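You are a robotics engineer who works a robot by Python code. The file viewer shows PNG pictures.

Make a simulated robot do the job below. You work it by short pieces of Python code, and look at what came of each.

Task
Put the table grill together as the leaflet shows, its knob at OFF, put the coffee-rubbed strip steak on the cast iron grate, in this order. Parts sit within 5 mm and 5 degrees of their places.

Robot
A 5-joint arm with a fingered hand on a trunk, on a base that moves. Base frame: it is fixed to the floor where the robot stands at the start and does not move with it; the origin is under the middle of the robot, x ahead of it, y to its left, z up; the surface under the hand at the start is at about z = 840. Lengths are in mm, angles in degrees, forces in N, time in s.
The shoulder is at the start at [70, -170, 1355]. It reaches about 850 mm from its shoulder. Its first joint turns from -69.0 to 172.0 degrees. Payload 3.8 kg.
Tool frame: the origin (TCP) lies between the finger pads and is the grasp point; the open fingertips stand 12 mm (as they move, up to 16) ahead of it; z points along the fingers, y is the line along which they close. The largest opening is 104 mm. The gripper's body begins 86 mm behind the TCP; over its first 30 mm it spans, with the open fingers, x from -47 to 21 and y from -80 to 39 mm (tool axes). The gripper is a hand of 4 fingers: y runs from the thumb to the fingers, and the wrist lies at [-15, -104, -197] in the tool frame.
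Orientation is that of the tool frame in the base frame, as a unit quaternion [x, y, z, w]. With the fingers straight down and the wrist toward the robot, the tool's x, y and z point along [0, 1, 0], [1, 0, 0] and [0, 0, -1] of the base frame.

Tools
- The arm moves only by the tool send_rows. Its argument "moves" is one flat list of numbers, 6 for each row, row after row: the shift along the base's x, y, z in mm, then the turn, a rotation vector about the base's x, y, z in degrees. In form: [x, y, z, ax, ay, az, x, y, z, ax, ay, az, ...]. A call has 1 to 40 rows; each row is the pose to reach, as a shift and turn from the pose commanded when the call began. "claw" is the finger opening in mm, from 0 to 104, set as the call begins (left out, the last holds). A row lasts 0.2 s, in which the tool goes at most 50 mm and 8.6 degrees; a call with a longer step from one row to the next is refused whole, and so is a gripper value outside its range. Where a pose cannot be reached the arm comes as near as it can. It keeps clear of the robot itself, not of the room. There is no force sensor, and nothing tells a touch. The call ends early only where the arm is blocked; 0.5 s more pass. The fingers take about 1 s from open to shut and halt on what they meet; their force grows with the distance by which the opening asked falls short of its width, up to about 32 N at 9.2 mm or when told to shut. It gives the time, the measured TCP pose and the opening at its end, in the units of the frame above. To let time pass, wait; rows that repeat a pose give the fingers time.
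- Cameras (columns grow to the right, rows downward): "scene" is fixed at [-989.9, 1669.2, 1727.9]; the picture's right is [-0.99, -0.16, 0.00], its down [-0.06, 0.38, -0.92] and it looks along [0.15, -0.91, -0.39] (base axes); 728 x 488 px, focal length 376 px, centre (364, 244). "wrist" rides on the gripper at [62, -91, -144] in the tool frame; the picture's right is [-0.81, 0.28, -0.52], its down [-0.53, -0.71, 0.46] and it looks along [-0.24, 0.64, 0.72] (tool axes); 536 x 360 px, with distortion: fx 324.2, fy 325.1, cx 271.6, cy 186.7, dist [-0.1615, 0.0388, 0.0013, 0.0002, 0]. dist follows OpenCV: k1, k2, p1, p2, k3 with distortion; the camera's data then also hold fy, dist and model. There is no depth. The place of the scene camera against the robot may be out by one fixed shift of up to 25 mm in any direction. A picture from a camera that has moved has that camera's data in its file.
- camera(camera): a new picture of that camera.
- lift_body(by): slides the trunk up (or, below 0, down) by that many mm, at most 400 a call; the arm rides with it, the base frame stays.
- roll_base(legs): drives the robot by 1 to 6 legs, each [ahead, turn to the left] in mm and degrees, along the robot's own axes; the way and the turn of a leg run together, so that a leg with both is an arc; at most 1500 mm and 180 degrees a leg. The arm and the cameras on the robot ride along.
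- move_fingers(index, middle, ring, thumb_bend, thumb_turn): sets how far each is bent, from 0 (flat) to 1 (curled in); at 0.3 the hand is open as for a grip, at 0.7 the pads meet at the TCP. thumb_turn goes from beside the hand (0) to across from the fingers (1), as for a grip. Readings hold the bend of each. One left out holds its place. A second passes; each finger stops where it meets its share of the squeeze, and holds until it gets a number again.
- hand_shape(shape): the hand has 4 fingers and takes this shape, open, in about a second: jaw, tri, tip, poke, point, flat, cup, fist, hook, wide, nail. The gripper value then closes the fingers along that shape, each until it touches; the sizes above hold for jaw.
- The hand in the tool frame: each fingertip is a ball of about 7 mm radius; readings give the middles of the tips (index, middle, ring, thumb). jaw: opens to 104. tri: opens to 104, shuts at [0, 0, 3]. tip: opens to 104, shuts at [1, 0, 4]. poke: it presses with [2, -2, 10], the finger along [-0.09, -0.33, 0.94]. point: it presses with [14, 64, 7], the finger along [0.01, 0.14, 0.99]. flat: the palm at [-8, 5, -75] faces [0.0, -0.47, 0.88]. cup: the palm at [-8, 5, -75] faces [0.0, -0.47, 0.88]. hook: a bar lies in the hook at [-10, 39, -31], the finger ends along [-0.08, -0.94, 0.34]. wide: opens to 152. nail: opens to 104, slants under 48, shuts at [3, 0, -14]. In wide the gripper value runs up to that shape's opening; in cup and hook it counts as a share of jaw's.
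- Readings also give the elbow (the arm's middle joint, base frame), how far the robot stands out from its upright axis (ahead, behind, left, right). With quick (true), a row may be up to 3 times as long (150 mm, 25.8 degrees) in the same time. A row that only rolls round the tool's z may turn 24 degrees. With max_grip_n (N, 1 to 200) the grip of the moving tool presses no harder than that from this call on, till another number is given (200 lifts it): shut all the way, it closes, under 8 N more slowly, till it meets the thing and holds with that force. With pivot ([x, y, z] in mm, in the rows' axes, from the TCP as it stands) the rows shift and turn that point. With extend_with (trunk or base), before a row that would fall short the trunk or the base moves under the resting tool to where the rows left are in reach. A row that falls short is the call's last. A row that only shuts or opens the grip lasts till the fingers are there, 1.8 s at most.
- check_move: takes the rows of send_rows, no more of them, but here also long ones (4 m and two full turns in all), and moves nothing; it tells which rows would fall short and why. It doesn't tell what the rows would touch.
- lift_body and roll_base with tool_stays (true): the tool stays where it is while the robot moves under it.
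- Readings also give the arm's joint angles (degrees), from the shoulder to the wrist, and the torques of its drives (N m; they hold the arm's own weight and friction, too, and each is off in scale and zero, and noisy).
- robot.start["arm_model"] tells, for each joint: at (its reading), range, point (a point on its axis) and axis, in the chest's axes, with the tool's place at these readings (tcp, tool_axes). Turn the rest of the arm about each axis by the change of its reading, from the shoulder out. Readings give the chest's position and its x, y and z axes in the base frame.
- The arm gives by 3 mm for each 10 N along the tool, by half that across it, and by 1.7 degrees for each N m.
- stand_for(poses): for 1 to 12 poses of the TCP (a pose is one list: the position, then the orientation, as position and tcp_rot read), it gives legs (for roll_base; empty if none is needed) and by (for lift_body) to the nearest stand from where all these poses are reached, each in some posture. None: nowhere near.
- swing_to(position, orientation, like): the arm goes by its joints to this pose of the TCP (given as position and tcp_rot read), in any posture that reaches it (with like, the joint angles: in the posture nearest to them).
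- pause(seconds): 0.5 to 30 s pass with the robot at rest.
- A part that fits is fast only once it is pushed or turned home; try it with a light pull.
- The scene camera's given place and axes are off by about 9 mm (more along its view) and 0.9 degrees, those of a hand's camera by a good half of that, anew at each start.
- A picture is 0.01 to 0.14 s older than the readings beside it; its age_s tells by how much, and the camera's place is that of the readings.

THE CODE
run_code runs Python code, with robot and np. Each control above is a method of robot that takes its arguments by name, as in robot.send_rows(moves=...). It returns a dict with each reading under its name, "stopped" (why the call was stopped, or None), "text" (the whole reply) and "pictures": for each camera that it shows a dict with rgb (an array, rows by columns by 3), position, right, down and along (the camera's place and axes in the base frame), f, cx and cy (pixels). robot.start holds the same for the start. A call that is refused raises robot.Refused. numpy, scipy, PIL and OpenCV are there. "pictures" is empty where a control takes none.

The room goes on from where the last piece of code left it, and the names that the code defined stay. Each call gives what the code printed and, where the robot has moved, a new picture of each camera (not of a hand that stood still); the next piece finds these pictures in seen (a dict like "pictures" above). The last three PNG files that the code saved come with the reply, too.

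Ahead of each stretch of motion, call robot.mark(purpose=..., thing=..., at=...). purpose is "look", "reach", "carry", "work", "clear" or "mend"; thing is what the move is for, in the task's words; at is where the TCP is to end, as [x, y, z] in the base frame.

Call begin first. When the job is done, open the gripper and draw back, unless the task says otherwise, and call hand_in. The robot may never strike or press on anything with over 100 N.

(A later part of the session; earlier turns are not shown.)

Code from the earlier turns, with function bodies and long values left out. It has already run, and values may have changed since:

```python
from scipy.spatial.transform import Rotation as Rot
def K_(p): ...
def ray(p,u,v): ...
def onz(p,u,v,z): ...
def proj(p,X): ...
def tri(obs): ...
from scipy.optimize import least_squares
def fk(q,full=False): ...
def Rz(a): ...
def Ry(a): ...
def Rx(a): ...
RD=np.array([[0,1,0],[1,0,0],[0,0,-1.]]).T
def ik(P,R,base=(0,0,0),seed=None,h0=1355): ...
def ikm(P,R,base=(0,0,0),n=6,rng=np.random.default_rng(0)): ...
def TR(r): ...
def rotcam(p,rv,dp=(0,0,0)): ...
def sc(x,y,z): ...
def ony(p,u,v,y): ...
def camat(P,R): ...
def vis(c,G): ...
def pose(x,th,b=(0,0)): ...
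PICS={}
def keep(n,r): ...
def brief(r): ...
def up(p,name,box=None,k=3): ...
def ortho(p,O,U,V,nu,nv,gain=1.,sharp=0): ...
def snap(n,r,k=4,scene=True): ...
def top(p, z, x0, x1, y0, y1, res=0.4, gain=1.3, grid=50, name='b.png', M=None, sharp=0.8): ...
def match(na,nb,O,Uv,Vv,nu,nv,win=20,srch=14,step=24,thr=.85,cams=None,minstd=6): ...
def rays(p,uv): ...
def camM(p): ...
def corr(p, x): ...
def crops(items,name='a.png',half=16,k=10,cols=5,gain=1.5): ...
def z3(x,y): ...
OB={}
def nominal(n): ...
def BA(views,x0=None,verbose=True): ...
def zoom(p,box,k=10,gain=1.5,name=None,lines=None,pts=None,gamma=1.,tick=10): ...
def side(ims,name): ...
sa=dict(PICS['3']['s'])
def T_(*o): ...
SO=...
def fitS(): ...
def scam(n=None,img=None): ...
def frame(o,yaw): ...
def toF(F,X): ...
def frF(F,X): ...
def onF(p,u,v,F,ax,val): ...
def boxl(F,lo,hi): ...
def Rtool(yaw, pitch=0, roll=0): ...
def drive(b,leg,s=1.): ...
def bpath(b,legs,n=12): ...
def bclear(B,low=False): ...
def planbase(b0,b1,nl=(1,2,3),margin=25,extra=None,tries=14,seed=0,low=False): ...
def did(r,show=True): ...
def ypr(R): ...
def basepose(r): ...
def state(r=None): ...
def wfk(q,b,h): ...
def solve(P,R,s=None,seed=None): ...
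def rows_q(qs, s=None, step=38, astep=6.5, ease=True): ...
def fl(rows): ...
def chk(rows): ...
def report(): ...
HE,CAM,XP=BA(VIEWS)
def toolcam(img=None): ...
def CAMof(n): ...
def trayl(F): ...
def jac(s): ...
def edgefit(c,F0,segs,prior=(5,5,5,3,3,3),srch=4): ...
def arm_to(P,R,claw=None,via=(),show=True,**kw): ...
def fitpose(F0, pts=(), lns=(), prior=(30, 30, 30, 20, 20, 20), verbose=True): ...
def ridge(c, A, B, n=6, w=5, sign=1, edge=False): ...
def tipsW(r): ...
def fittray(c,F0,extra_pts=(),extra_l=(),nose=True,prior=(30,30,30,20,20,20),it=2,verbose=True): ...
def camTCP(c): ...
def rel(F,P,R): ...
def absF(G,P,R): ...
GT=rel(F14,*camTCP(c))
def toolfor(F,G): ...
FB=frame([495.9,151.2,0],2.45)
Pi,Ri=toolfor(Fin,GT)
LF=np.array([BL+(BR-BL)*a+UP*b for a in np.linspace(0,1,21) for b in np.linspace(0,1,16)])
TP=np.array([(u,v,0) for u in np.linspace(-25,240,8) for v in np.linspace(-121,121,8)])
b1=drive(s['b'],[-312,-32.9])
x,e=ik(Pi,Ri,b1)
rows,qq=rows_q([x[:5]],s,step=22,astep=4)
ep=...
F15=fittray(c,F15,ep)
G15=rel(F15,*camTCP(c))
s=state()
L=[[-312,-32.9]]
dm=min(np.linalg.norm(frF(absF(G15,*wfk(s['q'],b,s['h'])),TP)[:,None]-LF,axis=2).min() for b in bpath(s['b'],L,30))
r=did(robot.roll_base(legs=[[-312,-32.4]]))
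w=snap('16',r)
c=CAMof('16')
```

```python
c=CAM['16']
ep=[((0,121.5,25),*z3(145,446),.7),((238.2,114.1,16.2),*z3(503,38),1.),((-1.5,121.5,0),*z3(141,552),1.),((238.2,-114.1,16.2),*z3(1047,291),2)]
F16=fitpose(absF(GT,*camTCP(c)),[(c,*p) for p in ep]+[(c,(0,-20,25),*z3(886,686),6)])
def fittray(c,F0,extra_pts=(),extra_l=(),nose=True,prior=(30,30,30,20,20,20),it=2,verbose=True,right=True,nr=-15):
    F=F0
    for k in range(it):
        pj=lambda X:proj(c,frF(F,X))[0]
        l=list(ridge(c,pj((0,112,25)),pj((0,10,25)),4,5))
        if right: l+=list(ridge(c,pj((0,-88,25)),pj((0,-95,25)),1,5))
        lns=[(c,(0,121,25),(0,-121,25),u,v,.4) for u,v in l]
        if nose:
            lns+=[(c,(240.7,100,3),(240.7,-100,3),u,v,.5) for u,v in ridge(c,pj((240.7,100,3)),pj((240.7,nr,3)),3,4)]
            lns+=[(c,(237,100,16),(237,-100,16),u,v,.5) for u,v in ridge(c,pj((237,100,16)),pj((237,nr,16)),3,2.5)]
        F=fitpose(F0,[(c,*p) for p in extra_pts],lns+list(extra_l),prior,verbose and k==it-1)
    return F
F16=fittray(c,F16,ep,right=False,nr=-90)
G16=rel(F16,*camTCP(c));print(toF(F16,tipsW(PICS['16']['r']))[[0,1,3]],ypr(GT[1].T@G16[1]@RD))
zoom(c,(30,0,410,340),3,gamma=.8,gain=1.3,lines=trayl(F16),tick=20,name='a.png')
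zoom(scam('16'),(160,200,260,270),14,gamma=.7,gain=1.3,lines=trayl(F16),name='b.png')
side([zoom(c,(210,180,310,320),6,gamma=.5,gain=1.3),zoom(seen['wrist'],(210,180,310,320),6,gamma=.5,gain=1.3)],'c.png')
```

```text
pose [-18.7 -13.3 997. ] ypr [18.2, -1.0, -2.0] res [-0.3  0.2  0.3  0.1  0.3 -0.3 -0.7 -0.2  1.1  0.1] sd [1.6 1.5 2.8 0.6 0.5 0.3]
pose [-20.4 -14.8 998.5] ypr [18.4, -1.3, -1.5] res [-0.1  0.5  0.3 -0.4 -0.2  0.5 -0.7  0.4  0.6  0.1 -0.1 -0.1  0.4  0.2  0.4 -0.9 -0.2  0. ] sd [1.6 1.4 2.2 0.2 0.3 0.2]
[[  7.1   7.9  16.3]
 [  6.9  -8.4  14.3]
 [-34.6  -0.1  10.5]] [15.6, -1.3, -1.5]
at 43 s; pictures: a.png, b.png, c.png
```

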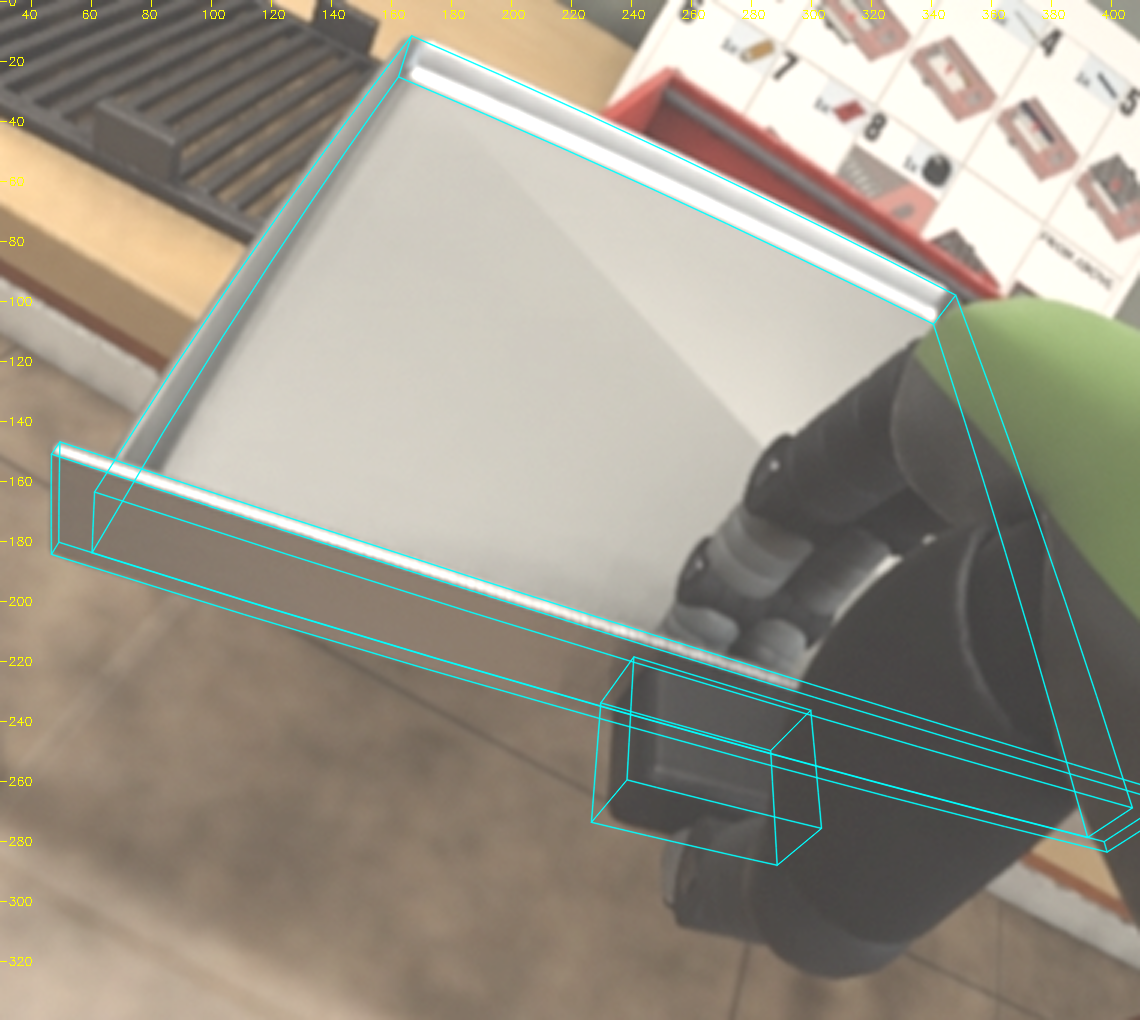

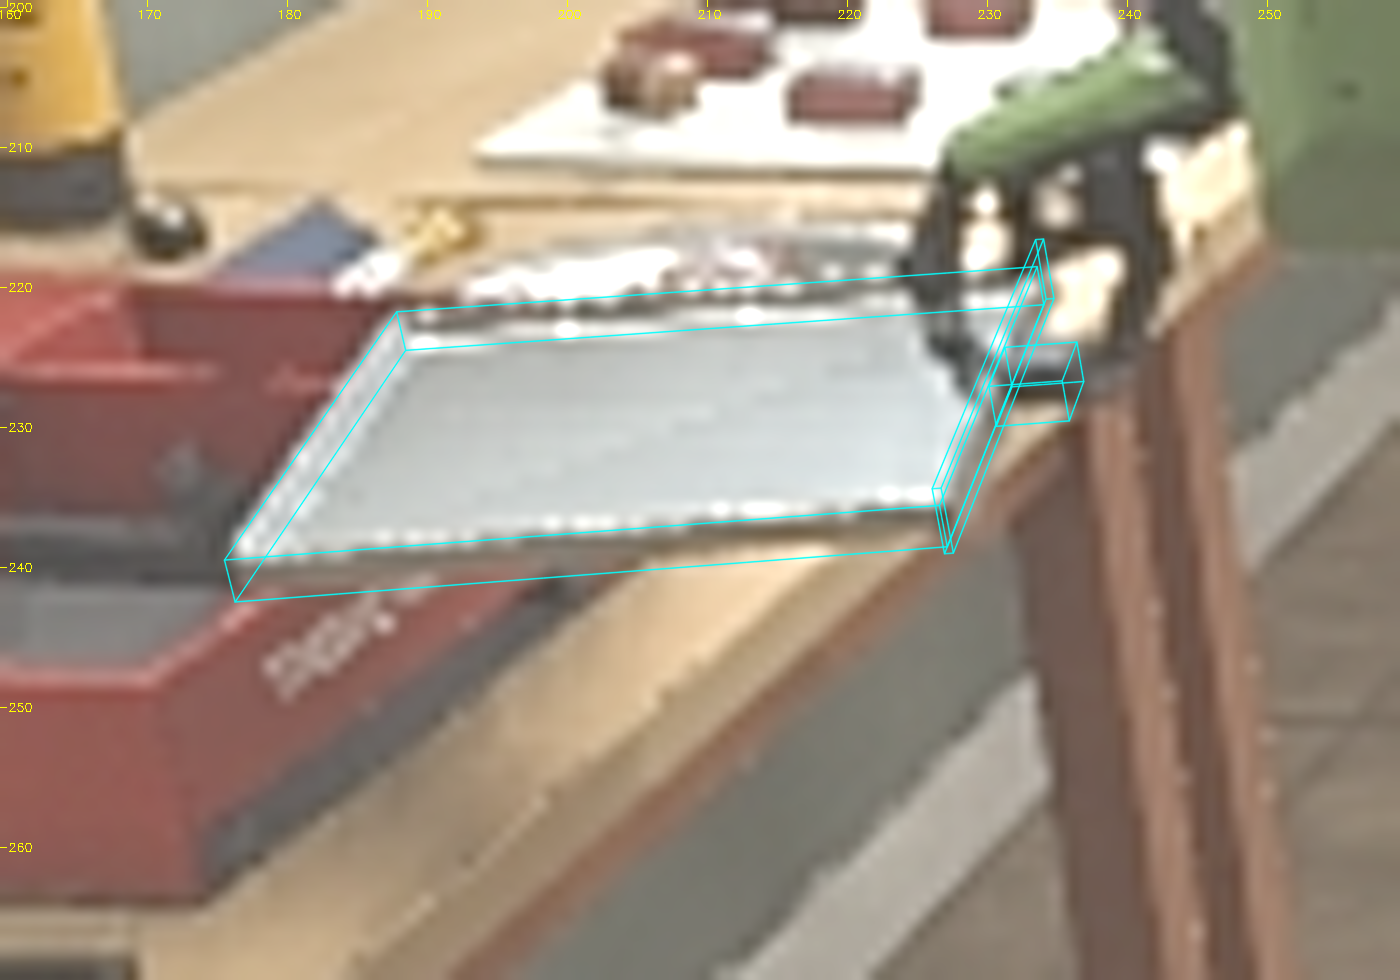

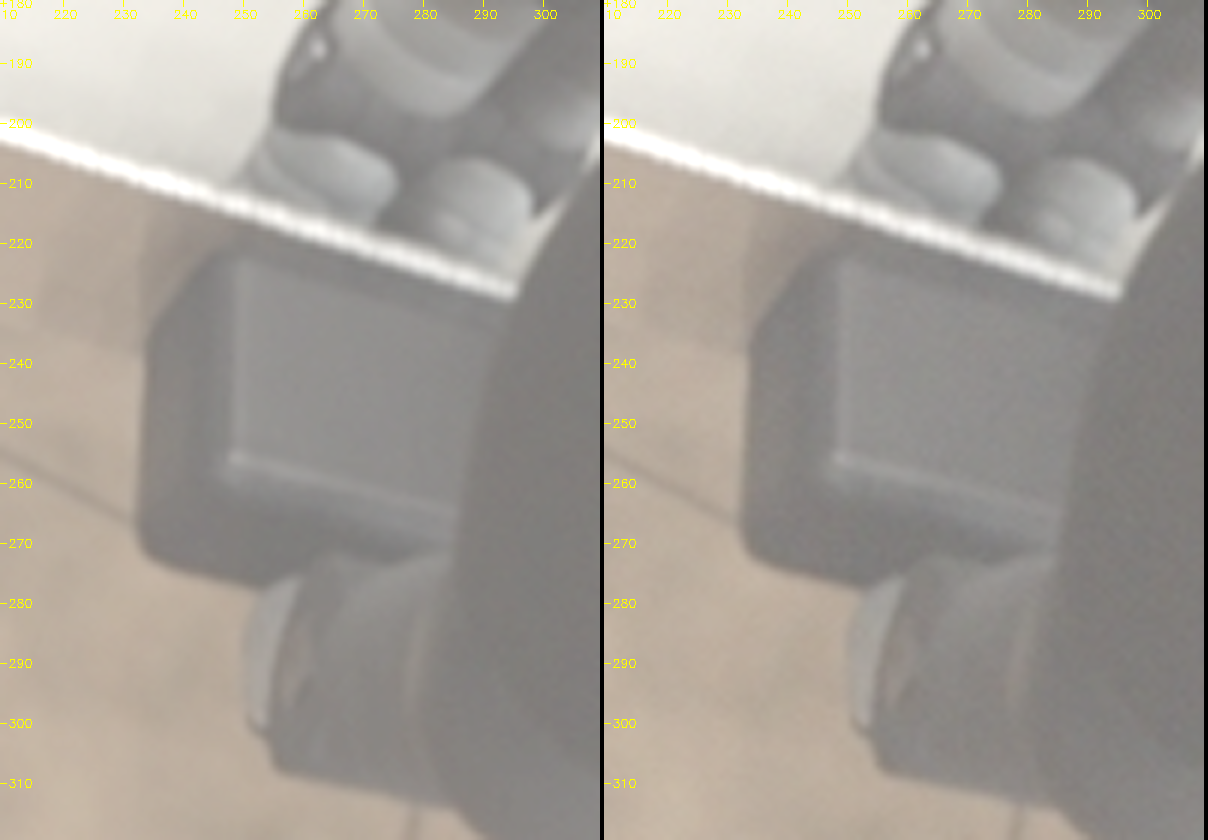

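```python
# fit the leaflet plane from the matched points, then match view 16 to view 1
Lp=np.array([XP[k] for k in XP if k[0]=='m' and k[1].isdigit()]);c0=Lp.mean(0);nrm=np.linalg.svd(Lp-c0)[2][2];print(c0,nrm.round(3).tolist(),np.std((Lp-c0)@nrm))
U2=np.cross([0,0,1],nrm);U2*=np.sign(-U2[1]);U2/=np.linalg.norm(U2);V2=np.cross(nrm,U2);V2*=np.sign(-V2[2]);print(np.degrees(np.arctan2(U2[0],-U2[1])))
nm=len([k for k in OB if k[0]=='m' and k[1].isdigit()])
def addm(m):
    global nm
    for q in m: OB['m%d'%nm]=[(q[0],*q[1]),(q[2],*q[3])];nm+=1
m=match('16','1',c0-U2*230-V2*170,U2*.8,V2*.8,580,400,win=18,srch=10,thr=.88,cams=[CAM['16'],CAM['1']]);print(len(m));addm(m)
OB['bBL']=OB['bBL'][:2]+[('16',*z3(762,66))]
OB['gBL']=OB['gBL'][:3]+[('15',159.2,237.3)]
OB['tabA']=OB['tabA'][:4]+[('14',175.3,35.3),('11',177.5,33),('7',191,1.5)]
OB['tabBL']=[('2',20.2,91.1),('3',129.4,171.5),('6',182.5,332.3),('15',239.5,318)]
OB['gFL']=[('16',0,11)]
crops([(o[0],o[1],o[2],n) for n in('bBL','gBL','tabA','tabBL') for o in OB[n]])
```

```text
[590.    9.7 923.7] [0.861, 0.101, -0.499] 0.9999825317100446
6.706966676292515
58
at 43 s; pictures: a.png
```

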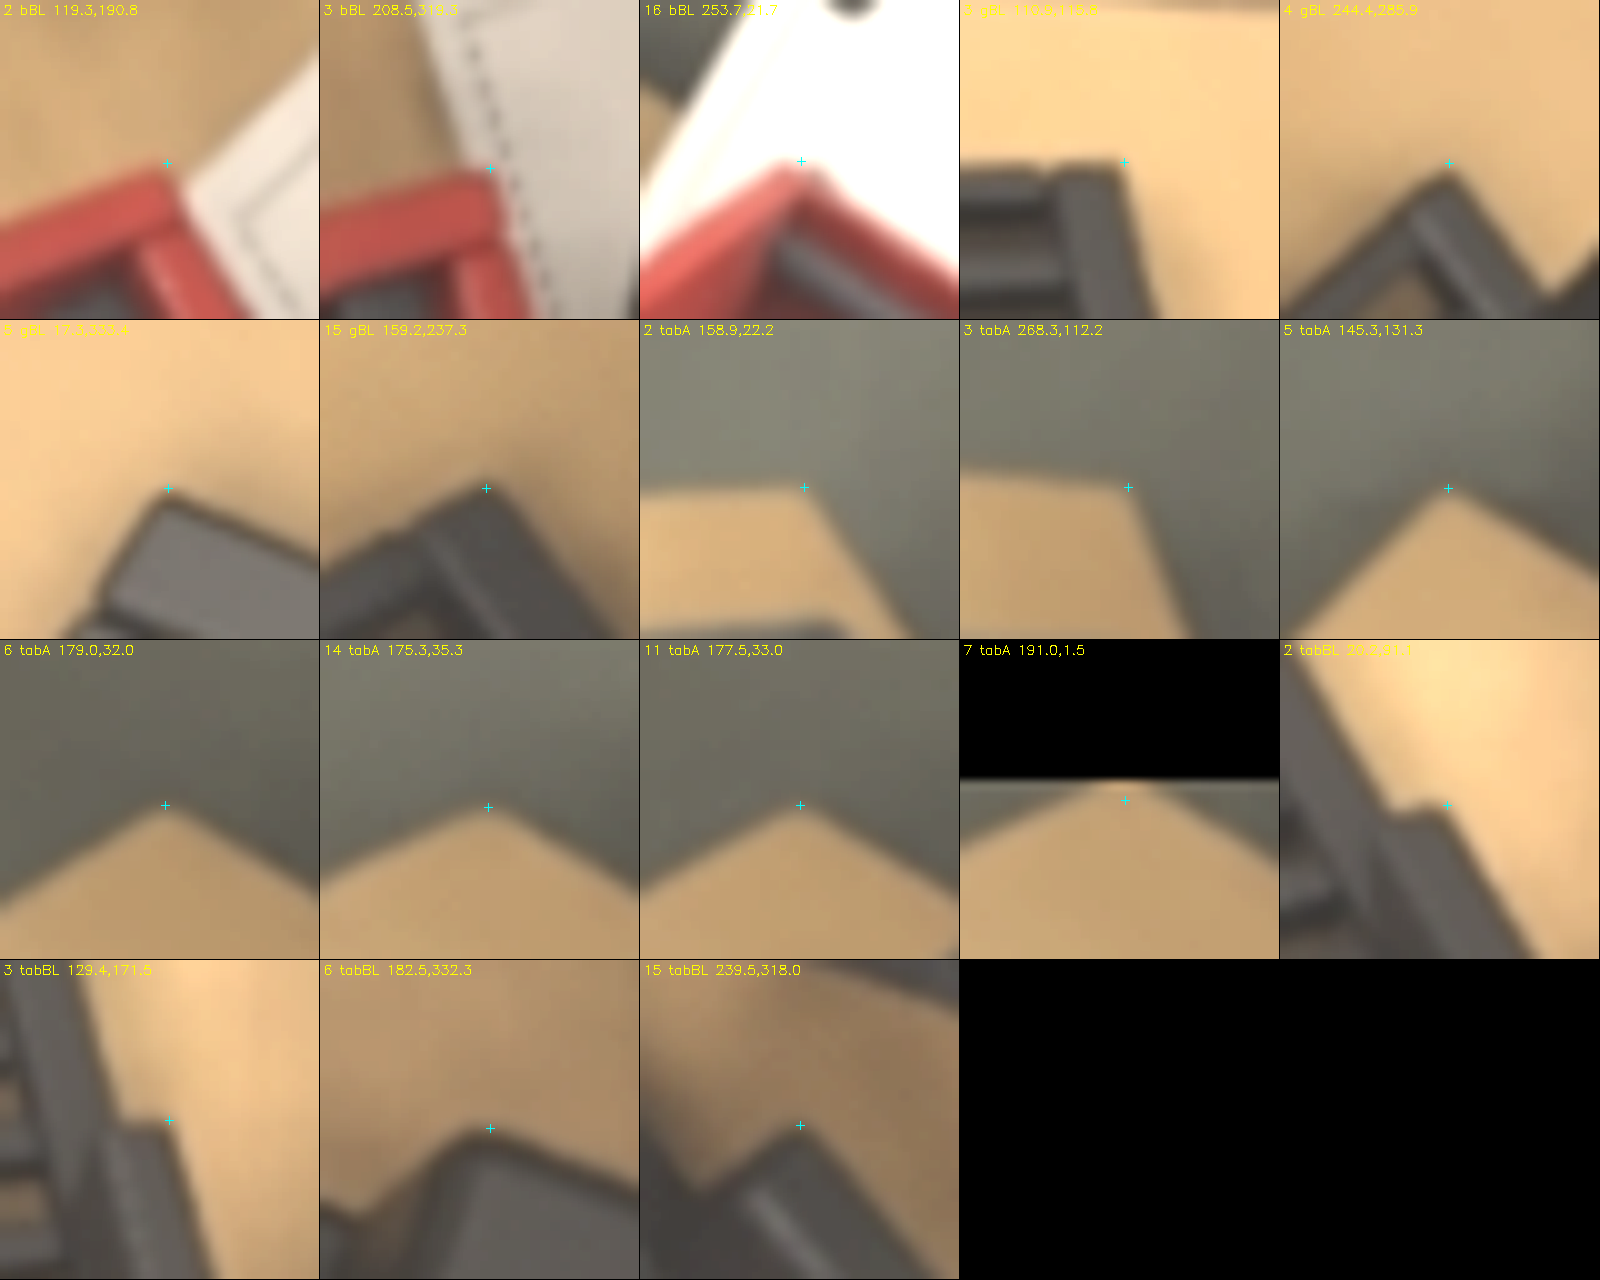

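```python
OB['tabA'].pop();OB.pop('gFL');OB['bBL'][2]=('16',253.0,21.4);OB['gBL'][3]=('15',159.4,236.7)
VIEWS=list('0123456')+['11','14','15','16']
HE,C_,XP=BA(VIEWS);CAM.update(C_);report()
# body rim: outer back edge and outer left edge, from red/non-red edges
def redness(c):
    a=c['rgb'].astype(float);g=np.clip((a[...,0]-a[...,1])/(a.sum(2)+30)*500,0,255).astype(np.uint8);d=dict(c);d['rgb']=np.dstack([g]*3);return d
def edge3(c,A,B,inside,n=5,w=4,red=True,sign=1):
    a,b,i=proj(c,[A,B,inside]);t=(b-a)/np.linalg.norm(b-a);sg=np.sign((i-a)@[-t[1],t[0]]);cc=redness(c) if red else c;out=[]
    for s in np.linspace(0,1,n):
        X=np.array(A)+(np.array(B)-A)*s;d=(np.array(B)-A)/np.linalg.norm(np.array(B)-A);p,q=proj(c,[X,X+d])
        out.append(ridge(cc,p,q,1,w,sg*sign,True)[0])
    return out
EB=[]
for n,v0,v1 in (('0',-240,-385),('1',-95,-380),('2',-20,-115),('16',-20,-290)):
    for u,v in edge3(CAM[n],frF(FB,(0,v0,936)),frF(FB,(0,v1,936)),frF(FB,(-10,v0,936)),6): EB.append((n,'back',u,v))
for n,u0,u1 in (('2',-15,-130),('3',-15,-150),('16',-10,-60)):
    for u,v in edge3(CAM[n],frF(FB,(u0,0,936)),frF(FB,(u1,0,936)),frF(FB,(u0,-10,936)),5): EB.append((n,'left',u,v))
for u,v in edge3(CAM['0'],frF(FB,(-10,-400,936)),frF(FB,(-150,-400,936)),frF(FB,(-10,-390,936)),5): EB.append(('0','right',u,v))
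def fitbody(x0=[495.9,151.2,936,2.45,400,260]):
    def f(x):
        F=frame([x[0],x[1],0],x[3]);z=x[2];W=x[4];D=x[5];LN=dict(back=((0,0,z),(0,-W,z)),left=((0,0,z),(-D,0,z)),right=((0,-W,z),(-D,-W,z)),front=((-D,0,z),(-D,-W,z)));res=[]
        for n,k,u,v in EB:
            o,d=ray(CAM[n],u,v);A,B=frF(F,LN[k]);nn=np.cross(A-o,B-o);res.append(nn@d/np.linalg.norm(nn)*324)
        return np.r_[res,(x[5]-260)/20]
    r=least_squares(f,x0,loss='soft_l1',f_scale=.7);print(r.x.round(2).tolist(),r.fun,np.sqrt(np.diag(np.linalg.inv(r.jac.T@r.jac)))*.5);return r.x
xb=fitbody()
```

```text
hand-eye [0.02, 0.21, -0.02] [ 5.1 -0.8 -0.6] sd [0.12, 0.14, 0.1] [0.7 0.6 1.6] rms 0.07 tips [ 0.   0.7  0.1  0.  -0.5 -0.   0.9 -0.7]
tabA [761.  548.  839.8] 0.2
gFR [468.8 210.9 846.9] 0.4
bBL [493.5 149.4 940.9] 0.3
tFLt [498.4 473.  865.2] 0.7
div [ 502.1 -142.8  934. ] 0.4
gBL [429.1 483.2 848. ] 0.4
tFRt [520.  230.1 865.1] 0.0
tBLt [736.6 486.5 856.4] 0.4
tabBL [445.3 366.8 874.6] 0.3
[494.27, 150.03, 938.98, 2.41, 398.16, 260.0] [ 0.5  0.4  0.3  0.2  0.2  0.1  0.1 -0.8 -0.5 -0.3 -0.2 -0.2  0.2 -0.4 -0.2 -0.1  0.2  0.1  0.7  0.9  0.8 -0.4 -1.  -2.4  0.1  0.1  0.2  0.3  2.3 -0.3 -0.3
 -0.3 -0.2 -0.4 -0.   0.   0.   0.1  0.1  0.2  0.3 -0.  -0.1 -0.3  0. ] [ 0.4  0.3  0.6  0.1  0.4 10. ]
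at 43 s; pictures: none, as the robot has not moved
```

```python
FB=frame([xb[0],xb[1],0],xb[3]);ZT=xb[2]
print('inner corner',onF(CAM['2'],115.8,199,FB,2,ZT),'div',onF(CAM['1'],179.9,265.5,FB,2,ZT),onF(CAM['0'],127,120.5,FB,2,ZT),onF(CAM['0'],134.9,125.6,FB,2,ZT),onF(CAM['0'],226,181,FB,2,ZT))
print('left rail wall',[onF(CAM['2'],u,v,FB,1,-8) for u,v in((106,222),(50,246))],'front edge at back wall',onF(CAM['2'],114,233.5,FB,0,-8),onF(CAM['2'],114,238.5,FB,0,-8))
print('right rail at back wall',onF(CAM['1'],149,268,FB,0,-8),onF(CAM['1'],146,271,FB,0,-8),onF(CAM['0'],99,150.5,FB,0,-8),onF(CAM['0'],93,155.5,FB,0,-8))
print('floor at back wall',onF(CAM['0'],50,133,FB,0,-8),onF(CAM['1'],125,254,FB,0,-8),onF(CAM['2'],128,265,FB,0,-8),'bay',onF(CAM['0'],160,194,FB,0,-8))
SO[0]=(XP['tabA'],4.4,299.8);SO[1]=(frF(FB,(0,0,ZT)),122.2,245.9);SO[2]=(frF(FB,(0,-398,ZT)),168.1,219.9);SO[3]=(onz(CAM['3'],156.7,284.5,848),121.4,267.8);SO[4]=(XP['gBL'],84.2,297.2)
SO+=[(frF(F16,(238,114,16)),176.2,238.6),(frF(F16,(0,121.5,25)),226.5,234.3)]
scx=fitS();S=scam(img=sa['rgb'])
print('FLt',onF(S,171.1,248.4,FB,1,0),'FLb',onF(S,173.9,264.1,FB,1,0),'BLb',onF(S,126.1,261.9,FB,1,0),'slot top',onF(S,173.6,259.9,FB,1,-8),'FRt',onF(S,208.4,221.3,FB,1,-398),onF(S,211.3,234.6,FB,1,-398),onF(S,200.6,238.8,FB,1,-286))
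F16=fittray(CAM['16'],F16,ep,right=False,nr=-90);G16=rel(F16,*camTCP(CAM['16']))
Fin=(frF(FB,[-260-240-28,-146.5,856]),FB[1]);Pi,Ri=toolfor(Fin,G16);s=state();x,e=solve(Pi,Ri);print(Pi,ypr(Ri),x,e,s['q'],s['h'])
```

```text
inner corner [ -7.7  -7.2 939. ] div [  -6.8 -292.3  939. ] [  -7.8 -286.   939. ] [  -8.1 -294.2  939. ] [  -8.9 -388.9  939. ]
left rail wall [array([-12. ,  -8. , 876.9]), array([-82. ,  -8. , 874.9])] front edge at back wall [ -8. -24. 870.] [ -8.  -27.1 859.1]
right rail at back wall [  -8.  -267.9  872.4] [  -8.  -267.4  856.2] [  -8.  -267.4  873.1] [  -8.  -262.1  858.4]
floor at back wall [  -8.  -210.2  853.3] [  -8.  -232.3  854.4] [ -8.  -65.9 856.9] bay [  -8.  -343.2  858.6]
[ 0.8  0.3 -0.4] [  3.6   4.8 -10.3] [[-0.  -0.1  0.3  0.7 -0.1  0.1 -0.2 -0.3  0.1]
 [ 0.1 -0.  -0.7  0.  -0.2 -0.   0.4  0.6 -0.1]]
FLt [-264.4   -0.   939.6] FLb [-260.5    0.   851.7] BLb [  2.6   0.  848.2] slot top [-258.2   -8.   871.4] FRt [-253.7 -398.   936.9] [-257.4 -398.   851.5] [-253.  -286.   870.7]
pose [-21.  -14.5 998.8] ypr [18.4, -1.3, -1.5] res [-0.1  0.5  0.4 -0.4 -0.2  0.5 -0.7  0.4  0.7  0.2 -0.3  0.   0.5  0.2  0.4 -0.9 -0.3  0. ] sd [1.6 1.4 2.2 0.2 0.3 0.2]
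[-41.  -16.8 871.6] [-12.0, 9.4, 6.4] [ -43.2   86.9  112.7  -28.7  101.2 1264.3] 1.9896235904172345e-13 [-44.3  91.1 105.9 -11.4  93.1] 1406.9
at 43 s; pictures: none, as the robot has not moved
```

```python
def smooth_rows(q1,n,s=None):
    s=s or state();t=np.arange(1,n+1)/n;t=t-np.sin(2*np.pi*t)/(2*np.pi);rows=[]
    for ti in t:
        p,m=wfk(s['q']+(q1-s['q'])*ti,s['b'],s['h']);rows.append(np.r_[p-s['p'],np.degrees(Rot.from_matrix(m@s['m'].T).as_rotvec())])
    return np.array(rows)
r=did(robot.send_rows(moves=fl(smooth_rows(x[:5],16))));print(r['fingertips'])
w=snap('17',r);c=CAMof('17')
F17=absF(G16,*camTCP(c))
zoom(c,(30,0,410,340),3,gamma=.8,gain=1.3,lines=trayl(F17),tick=20,name='a.png');
```

```text
None t 46.9 P [-42.8, -16.6, 1014.2] w 23.1 q [-43.2, 87.0, 112.6, -28.6, 101.1] base [-487.4, 384.1, 3.4] h 1407.9 ypr [-11.8, 9.3, 6.4]
[[10.3, 19.9, 4.1], [-9.5, 20.0, 2.9], [-24.9, -4.2, -65.2], [-1.0, -20.6, 2.0]]
at 47 s; pictures: scene, wrist, a.png
```

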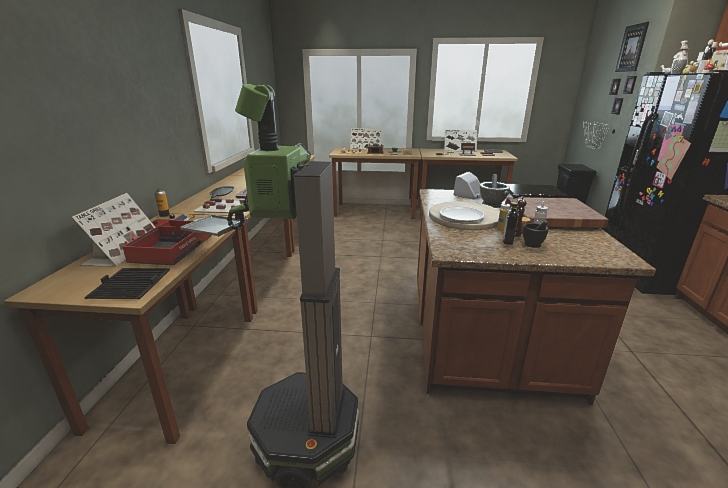

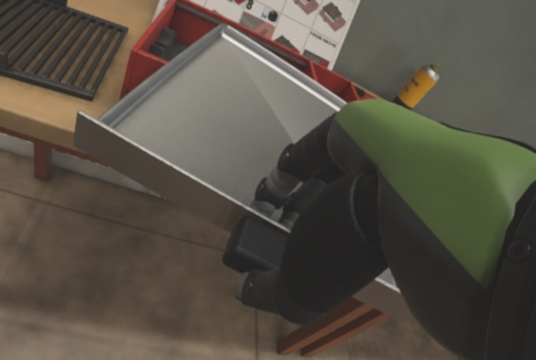

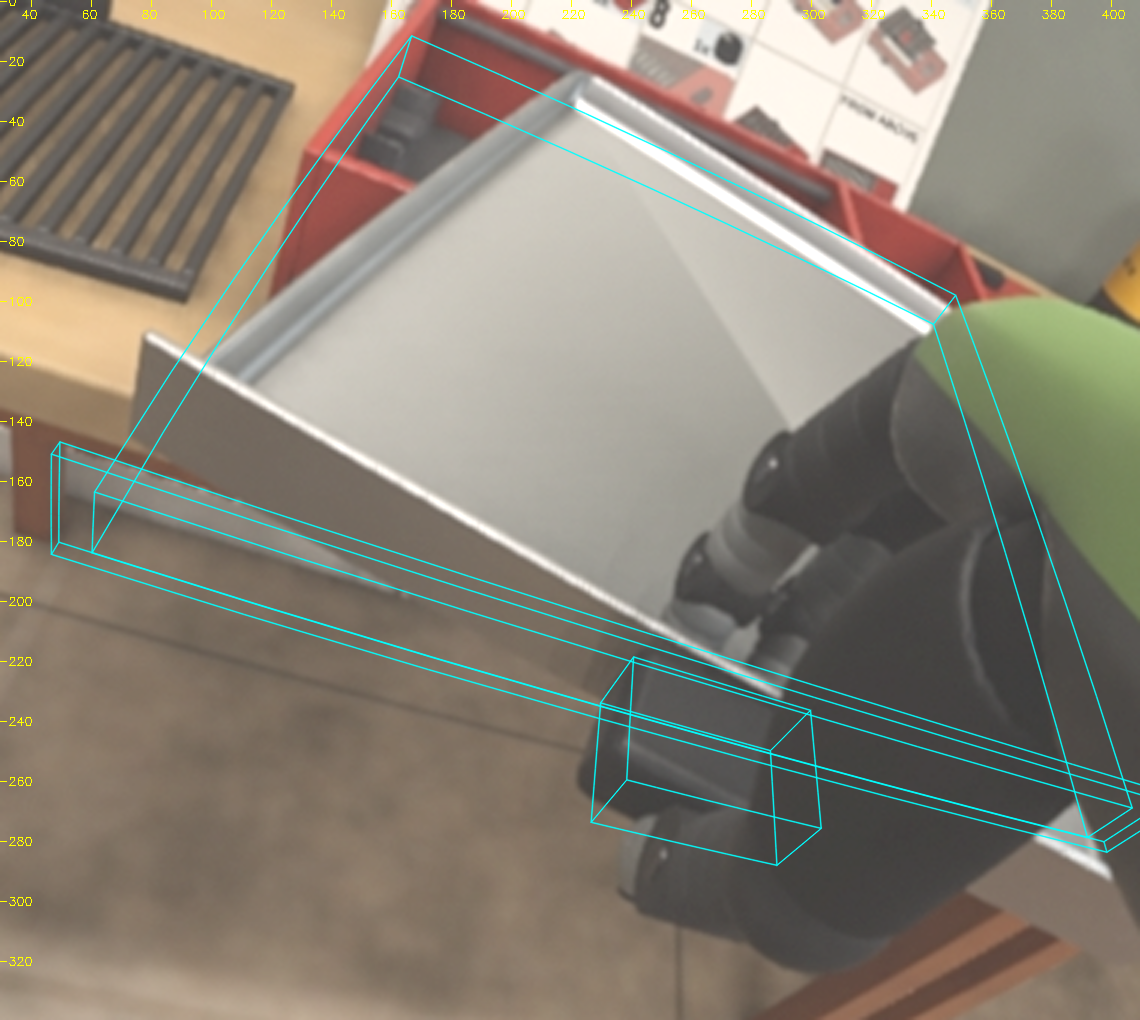

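```python
def flt(c):
    a=ridge(c,(100,122),(200,182),2,30);return a.round(1).tolist()
print(flt(c),flt(seen['wrist']))
for i in range(3):
    r=robot.pause(seconds=.6);w=robot.camera(camera='wrist')['pictures']['wrist'];print(r['time_s'],flt(w),r['fingertips'][3])
did(r);w=snap('18',r);c=CAMof('18')
```

```text
[[99.3, 123.1], [200.5, 181.1]] [[99.3, 123.1], [200.5, 181.1]]
47.5 [[99.3, 123.1], [200.5, 181.1]] [-1.0, -20.6, 2.0]
48.1 [[102.1, 118.5], [201.7, 179.1]] [0.4, -21.3, 2.9]
48.7 [[102.7, 117.5], [202.0, 178.7]] [0.4, -21.3, 2.9]
None t 48.7 P [-42.7, -16.5, 1014.4] w 23.6 q [-43.2, 87.0, 112.6, -28.6, 101.1] base [-487.4, 384.1, 3.4] h 1407.9 ypr [-11.8, 9.5, 6.4]
at 49 s; pictures: scene, wrist
```

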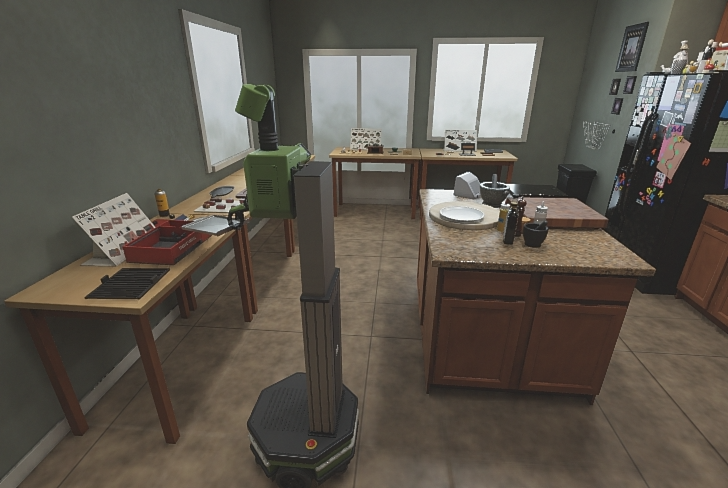

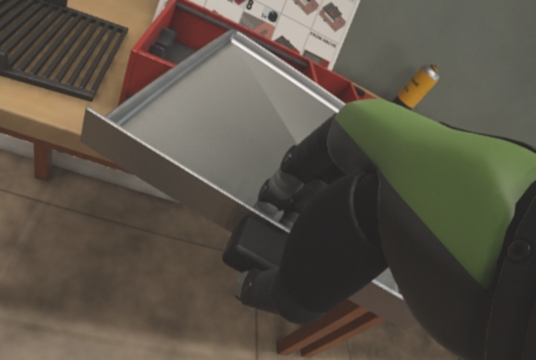

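```python
ep=[((0,121.5,25),85.5,107.0,1.5),((238.2,114.1,16.2),233.5,29,1.5)]
F18=fitpose(absF(GT,*camTCP(c)),[(c,*p) for p in ep],prior=(2,2,2,5,5,5),verbose=False);F18=fittray(c,F18,ep,prior=(3,3,3,5,5,5))
G18=rel(F18,*camTCP(c));print(ypr(GT[1].T@G18[1]@RD),toF(F18,tipsW(PICS['18']['r']))[[0,1,3]])
Fin=(frF(FB,[-260-240-28,-146.8,856]),FB[1]);Pi,Ri=toolfor(Fin,GT);s=state();x,e=solve(Pi,Ri);print(Pi,ypr(Ri),x,e)
r=did(robot.send_rows(moves=fl(smooth_rows(x[:5],18))))
def watch(n,dt=.5):
    out=[]
    for i in range(n):
        r=robot.pause(seconds=dt);w=robot.camera(camera='wrist')['pictures']['wrist'];a=flt(w);out.append(round(np.degrees(np.arctan2(a[1][1]-a[0][1],a[1][0]-a[0][0])),2))
    did(r,False);print(out);return r
print(np.degrees(np.arctan2(*np.diff(flt(CAM['14']),axis=0)[0][::-1])))
r=watch(7);w=snap('19',r);c=CAMof('19')
```

```text
pose [-27.9 -18.1 998.4] ypr [-13.7, 0.4, 1.8] res [ 0.1  0.1 -0.4 -0.1 -0.3 -0.1  0.2  0.7 -0.7  0.4  0.4  0.6 -0.9 -0.4 -0.1] sd [2.2 1.1 1.8 0.4 0.3 0.4]
[-0.5, -0.4, 0.0] [[  5.8   7.5  15.8]
 [  5.6 -11.1  14.9]
 [-35.3  -1.6  10. ]]
[-42.9 -21.1 873. ] [3.9, 8.6, 4.5] [ -44.5   89.3  105.2  -11.2   91.5 1273.5] 1.2030963686867672e-13
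None t 52.4 P [-41.8, -20.6, 1008.3] w 23.8 q [-44.5, 89.2, 105.5, -11.6, 91.4] base [-487.4, 384.1, 3.4] h 1407.7 ypr [3.9, 8.5, 4.3]
30.963756532073518
[np.float64(29.11), np.float64(29.11), np.float64(29.07), np.float64(29.07), np.float64(29.11), np.float64(29.07), np.float64(29.07)]
at 56 s; pictures: scene, wrist
```

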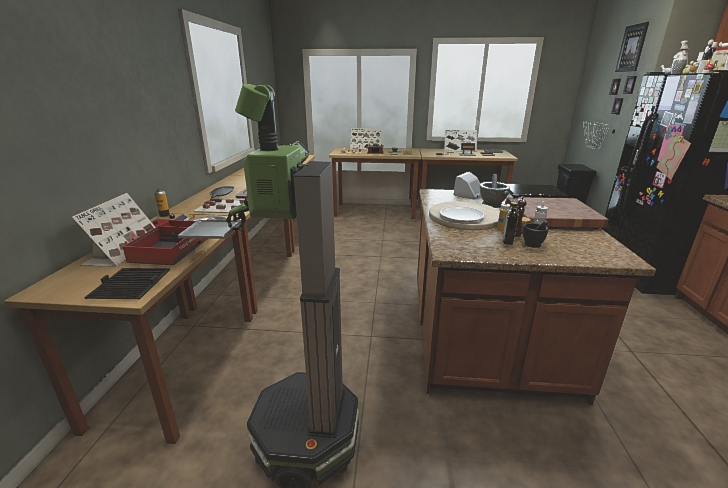

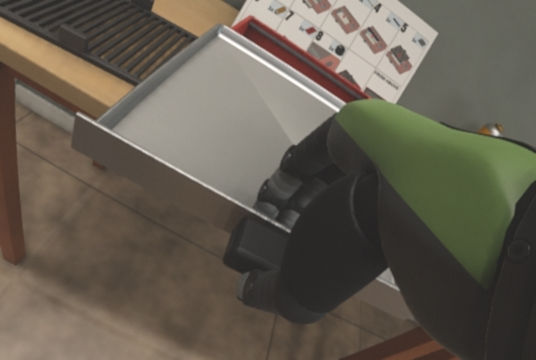

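```python
def corner_guess(c,G):
    F=absF(G,*camTCP(c));return F
def tray_now(n,G,flt_=None,blt=None,**kw):
    c=CAM[n];F=absF(G,*camTCP(c));ep=[]
    if flt_: ep.append(((0,121.5,25),*flt_,.7))
    if blt: ep.append(((238.2,114.1,16.2),*blt,1.))
    if ep: F=fitpose(F,[(c,*p) for p in ep],prior=(1.5,1.5,1.5,2,2,5),verbose=False)
    F=fittray(c,F,ep,prior=(1.5,1.5,1.5,3,3,3),**kw);G=rel(F,*camTCP(c))
    print('nose',toF(FB,frF(F,[(239,115.5,0),(239,-115.5,0)])).round(1).tolist(),'plate',toF(FB,F[0]));return F,G
crops([('19',77,112.5),('19',221.5,23.5),('18',130.7,50.5),('18',119,99),('17',130.7,50.5)],'a.png')
F19,G19=tray_now('19',GT,(77,112.5),(221.5,23.5))
c=CAM['18']
print(onF(c,130.7,50.5,FB,2,ZT),onF(c,130.7,50.5,FB,1,0))
def bodyl(D=260): return boxl(FB,(-D,-398,850),(0,0,ZT))+boxl(FB,(-D,-26,854),(-8,-8,875))+boxl(FB,(-D,-286,854),(-8,-268,875))+[frF(FB,[(-D+8,-8,ZT),(-8,-8,ZT),(-8,-286,ZT),(-D+8,-286,ZT),(-D+8,-8,ZT)])]
zoom(c,(105,0,205,110),9,gamma=.7,gain=1.3,lines=bodyl(),name='b.png');
```

```text
pose [-27.7 -18.2 990.5] ypr [4.7, -0.3, -0.2] res [-0.1  0.3 -0.6  0.3  0.5  0.2 -0.  -0.4  0.1  0.3  0.5  0.3 -0.8 -0.3  0.1] sd [0.9 0.8 1.  0.3 0.2 0.3]
nose [[-294.3, -21.3, 988.7], [-285.2, -252.1, 989.5]] plate [-528.6 -146.1  990.5]
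[-260.     0.3  939. ] [-261.4    0.   939.8]
at 56 s; pictures: a.png, b.png
```

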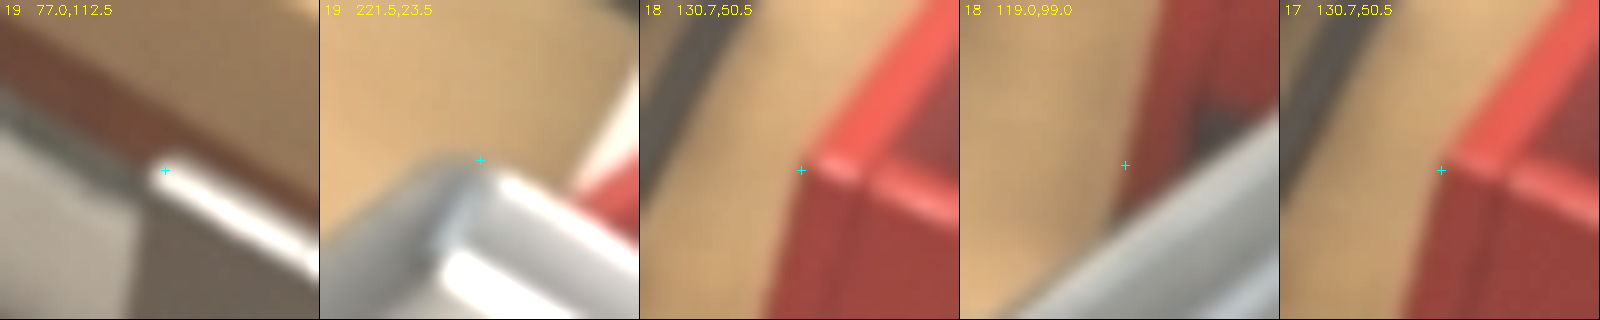

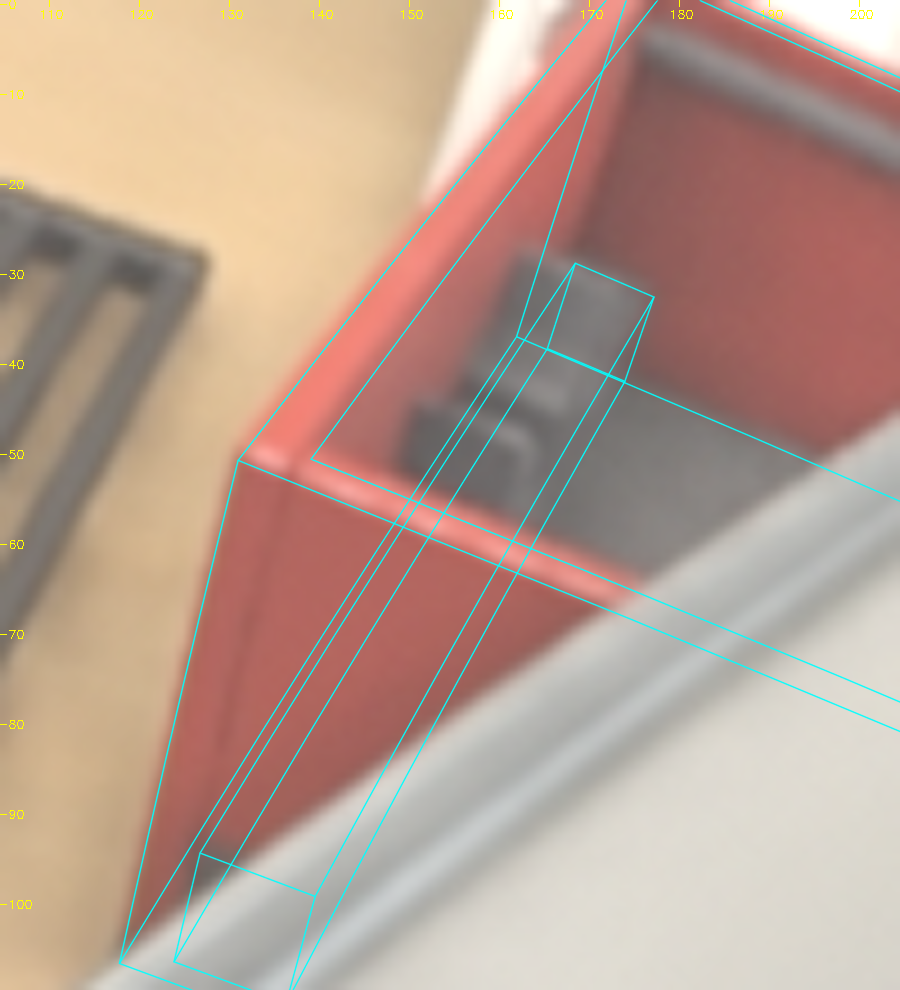

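```python
r=did(robot.lift_body(by=-133));print(r['fingertips'])
w=snap('20',r);c=CAMof('20');F=absF(G19,*camTCP(c))
zoom(c,(30,0,410,340),3,gamma=.8,gain=1.3,lines=trayl(F),tick=20,name='a.png')
zoom(c,(180,0,360,125),8,gamma=.6,gain=1.2,lines=bodyl(),name='b.png');
```

```text
None t 58.1 P [-42.4, -20.4, 873.7] w 23.6 q [-44.5, 89.2, 105.5, -11.6, 91.5] base [-487.4, 384.1, 3.4] h 1273.5 ypr [3.7, 8.5, 4.4]
[[7.2, 19.8, 4.5], [-10.5, 19.2, 3.7], [-24.9, -4.2, -65.2], [-0.3, -20.8, 3.5]]
at 58 s; pictures: scene, wrist, a.png, b.png
```

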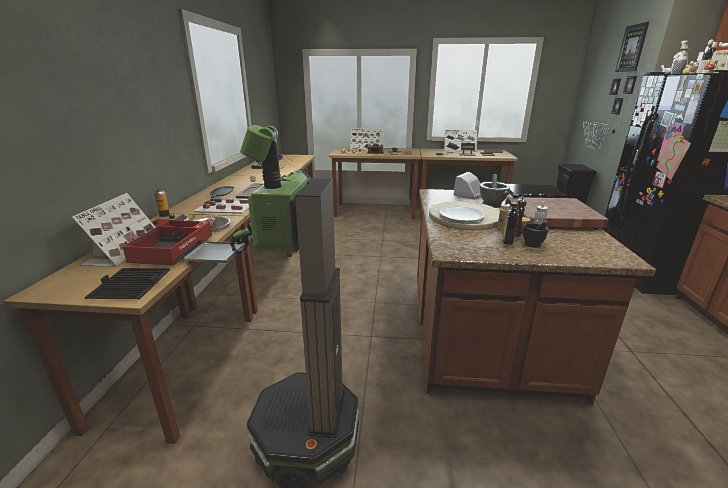

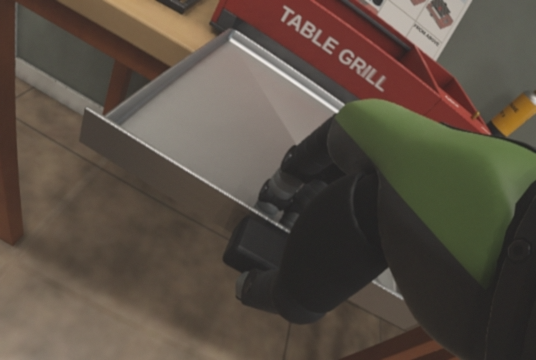

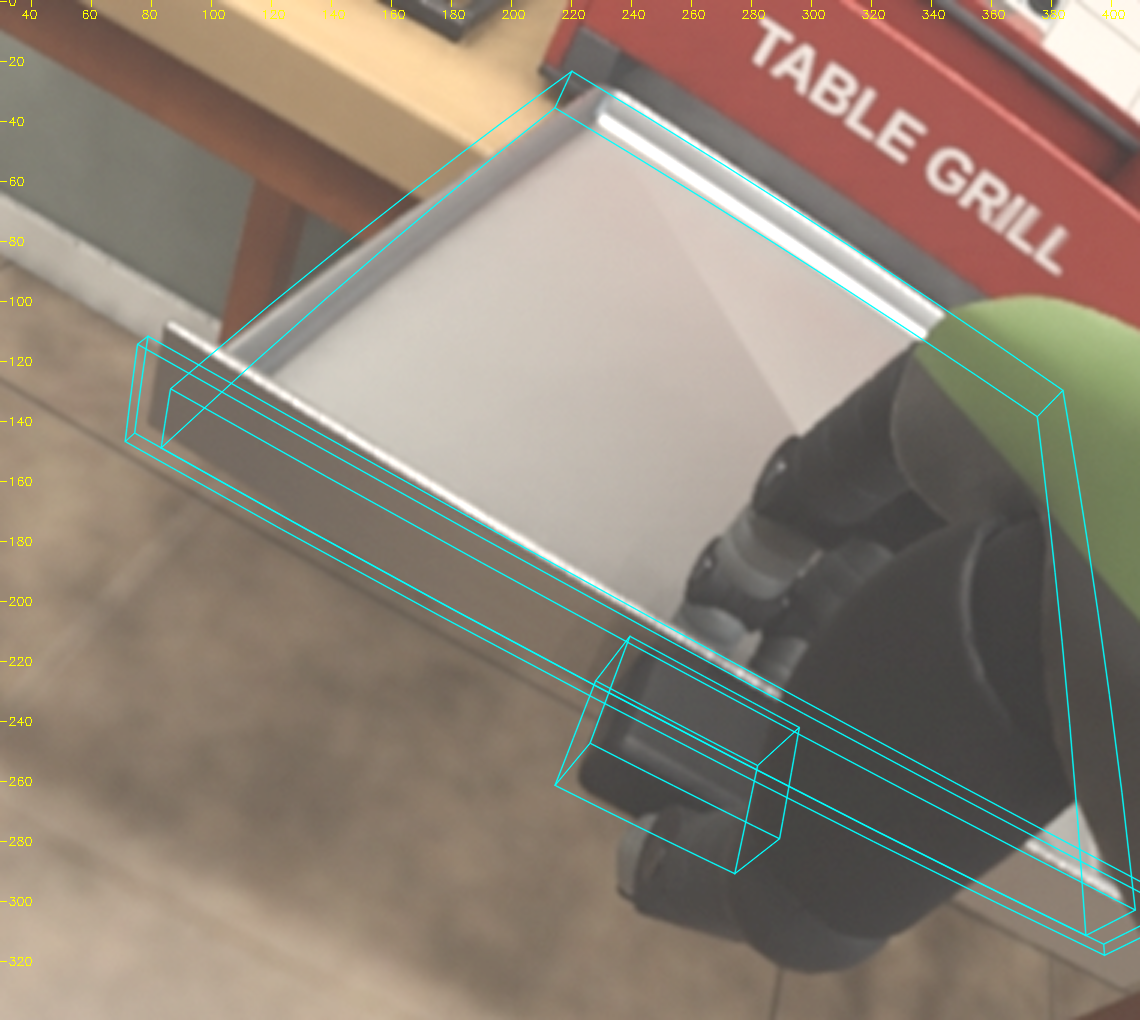

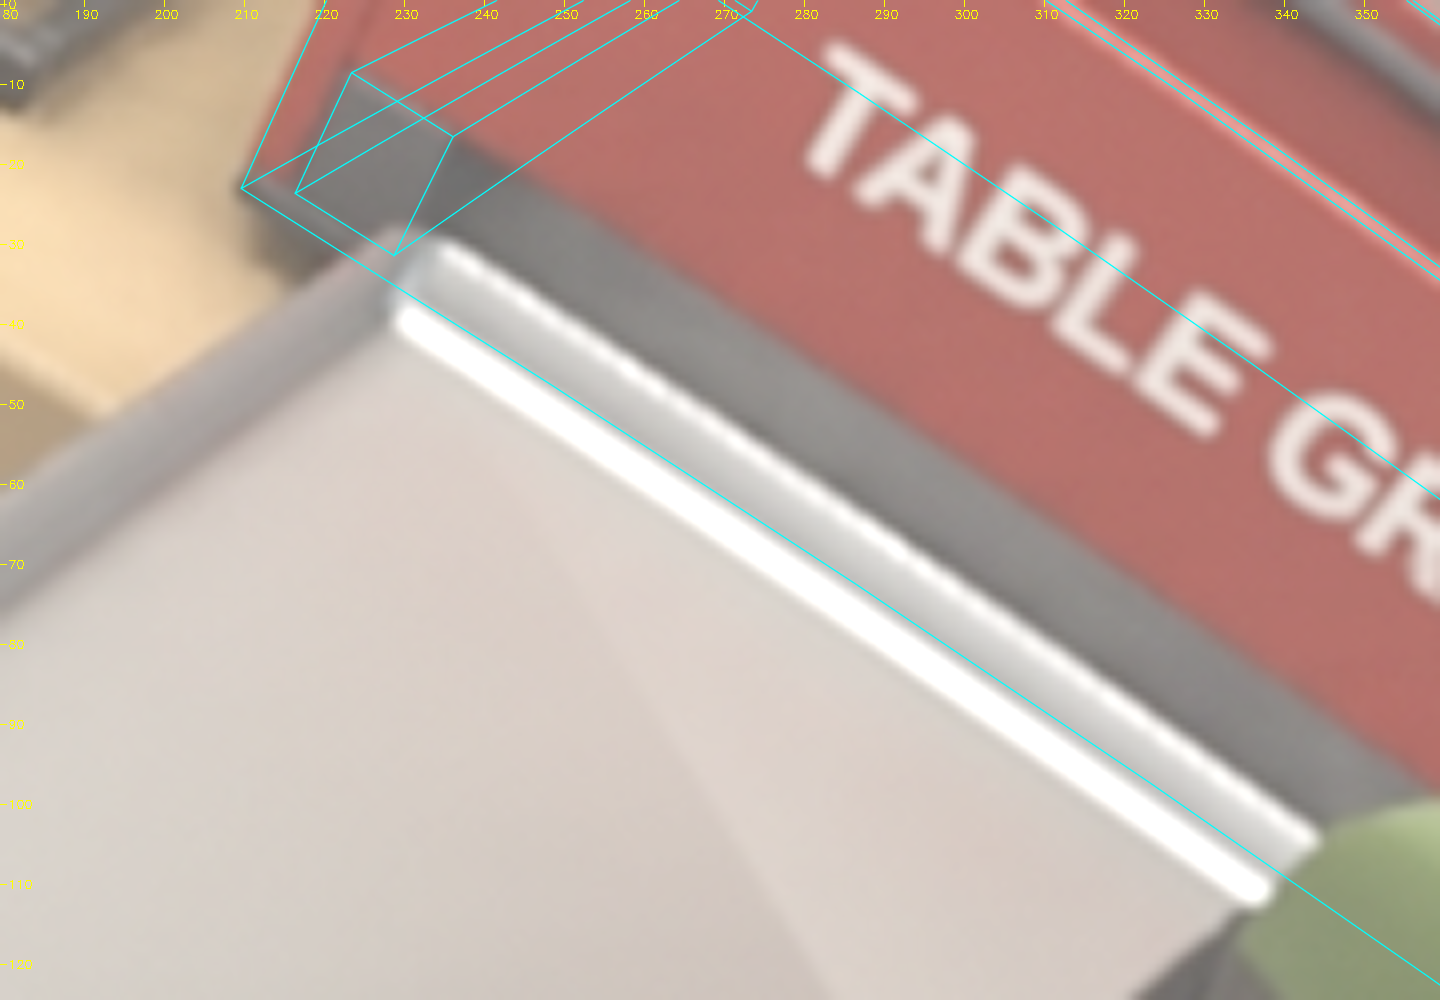

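```python
F20,G20=tray_now('20',GT,(85.3,107),(231.5,28.3))
a=zoom(c,(200,0,260,55),14,gamma=.6,gain=1.2);a=np.clip((a.astype(float)-70)*2.2,0,255).astype(np.uint8)
side([a,zoom(scam('20'),(165,230,225,275),14,gamma=.6,gain=1.2,lines=trayl(F20))],'a.png')
zoom(scam('20'),(165,230,245,275),18,gamma=.6,gain=1.2,name='b.png')
e=edge3(c,frF(FB,(-260,-40,875)),frF(FB,(-260,-215,875)),frF(FB,(-260,-40,890)),6);print(np.array([onF(c,u,v,FB,0,-260) for u,v in e]))
```

```text
pose [-28.1 -17.5 856.1] ypr [2.0, -0.5, 0.3] res [ 0.1 -0.1 -0.  -0.2  0.1  0.1 -0.1 -0.   0.   0.2  0.3  0.2 -0.6 -0.3  0. ] sd [1.  0.8 1.  0.3 0.2 0.3]
nose [[-289.2, -31.5, 854.7], [-290.7, -262.5, 853.5]] plate [-528.9 -145.4  856.1]
[[-260.   -40.1  876. ]
 [-260.   -75.1  876.4]
 [-260.  -110.   876.4]
 [-260.  -145.   876.3]
 [-260.  -179.9  876.2]
 [-260.  -214.5  880.2]]
at 58 s; pictures: a.png, b.png
```

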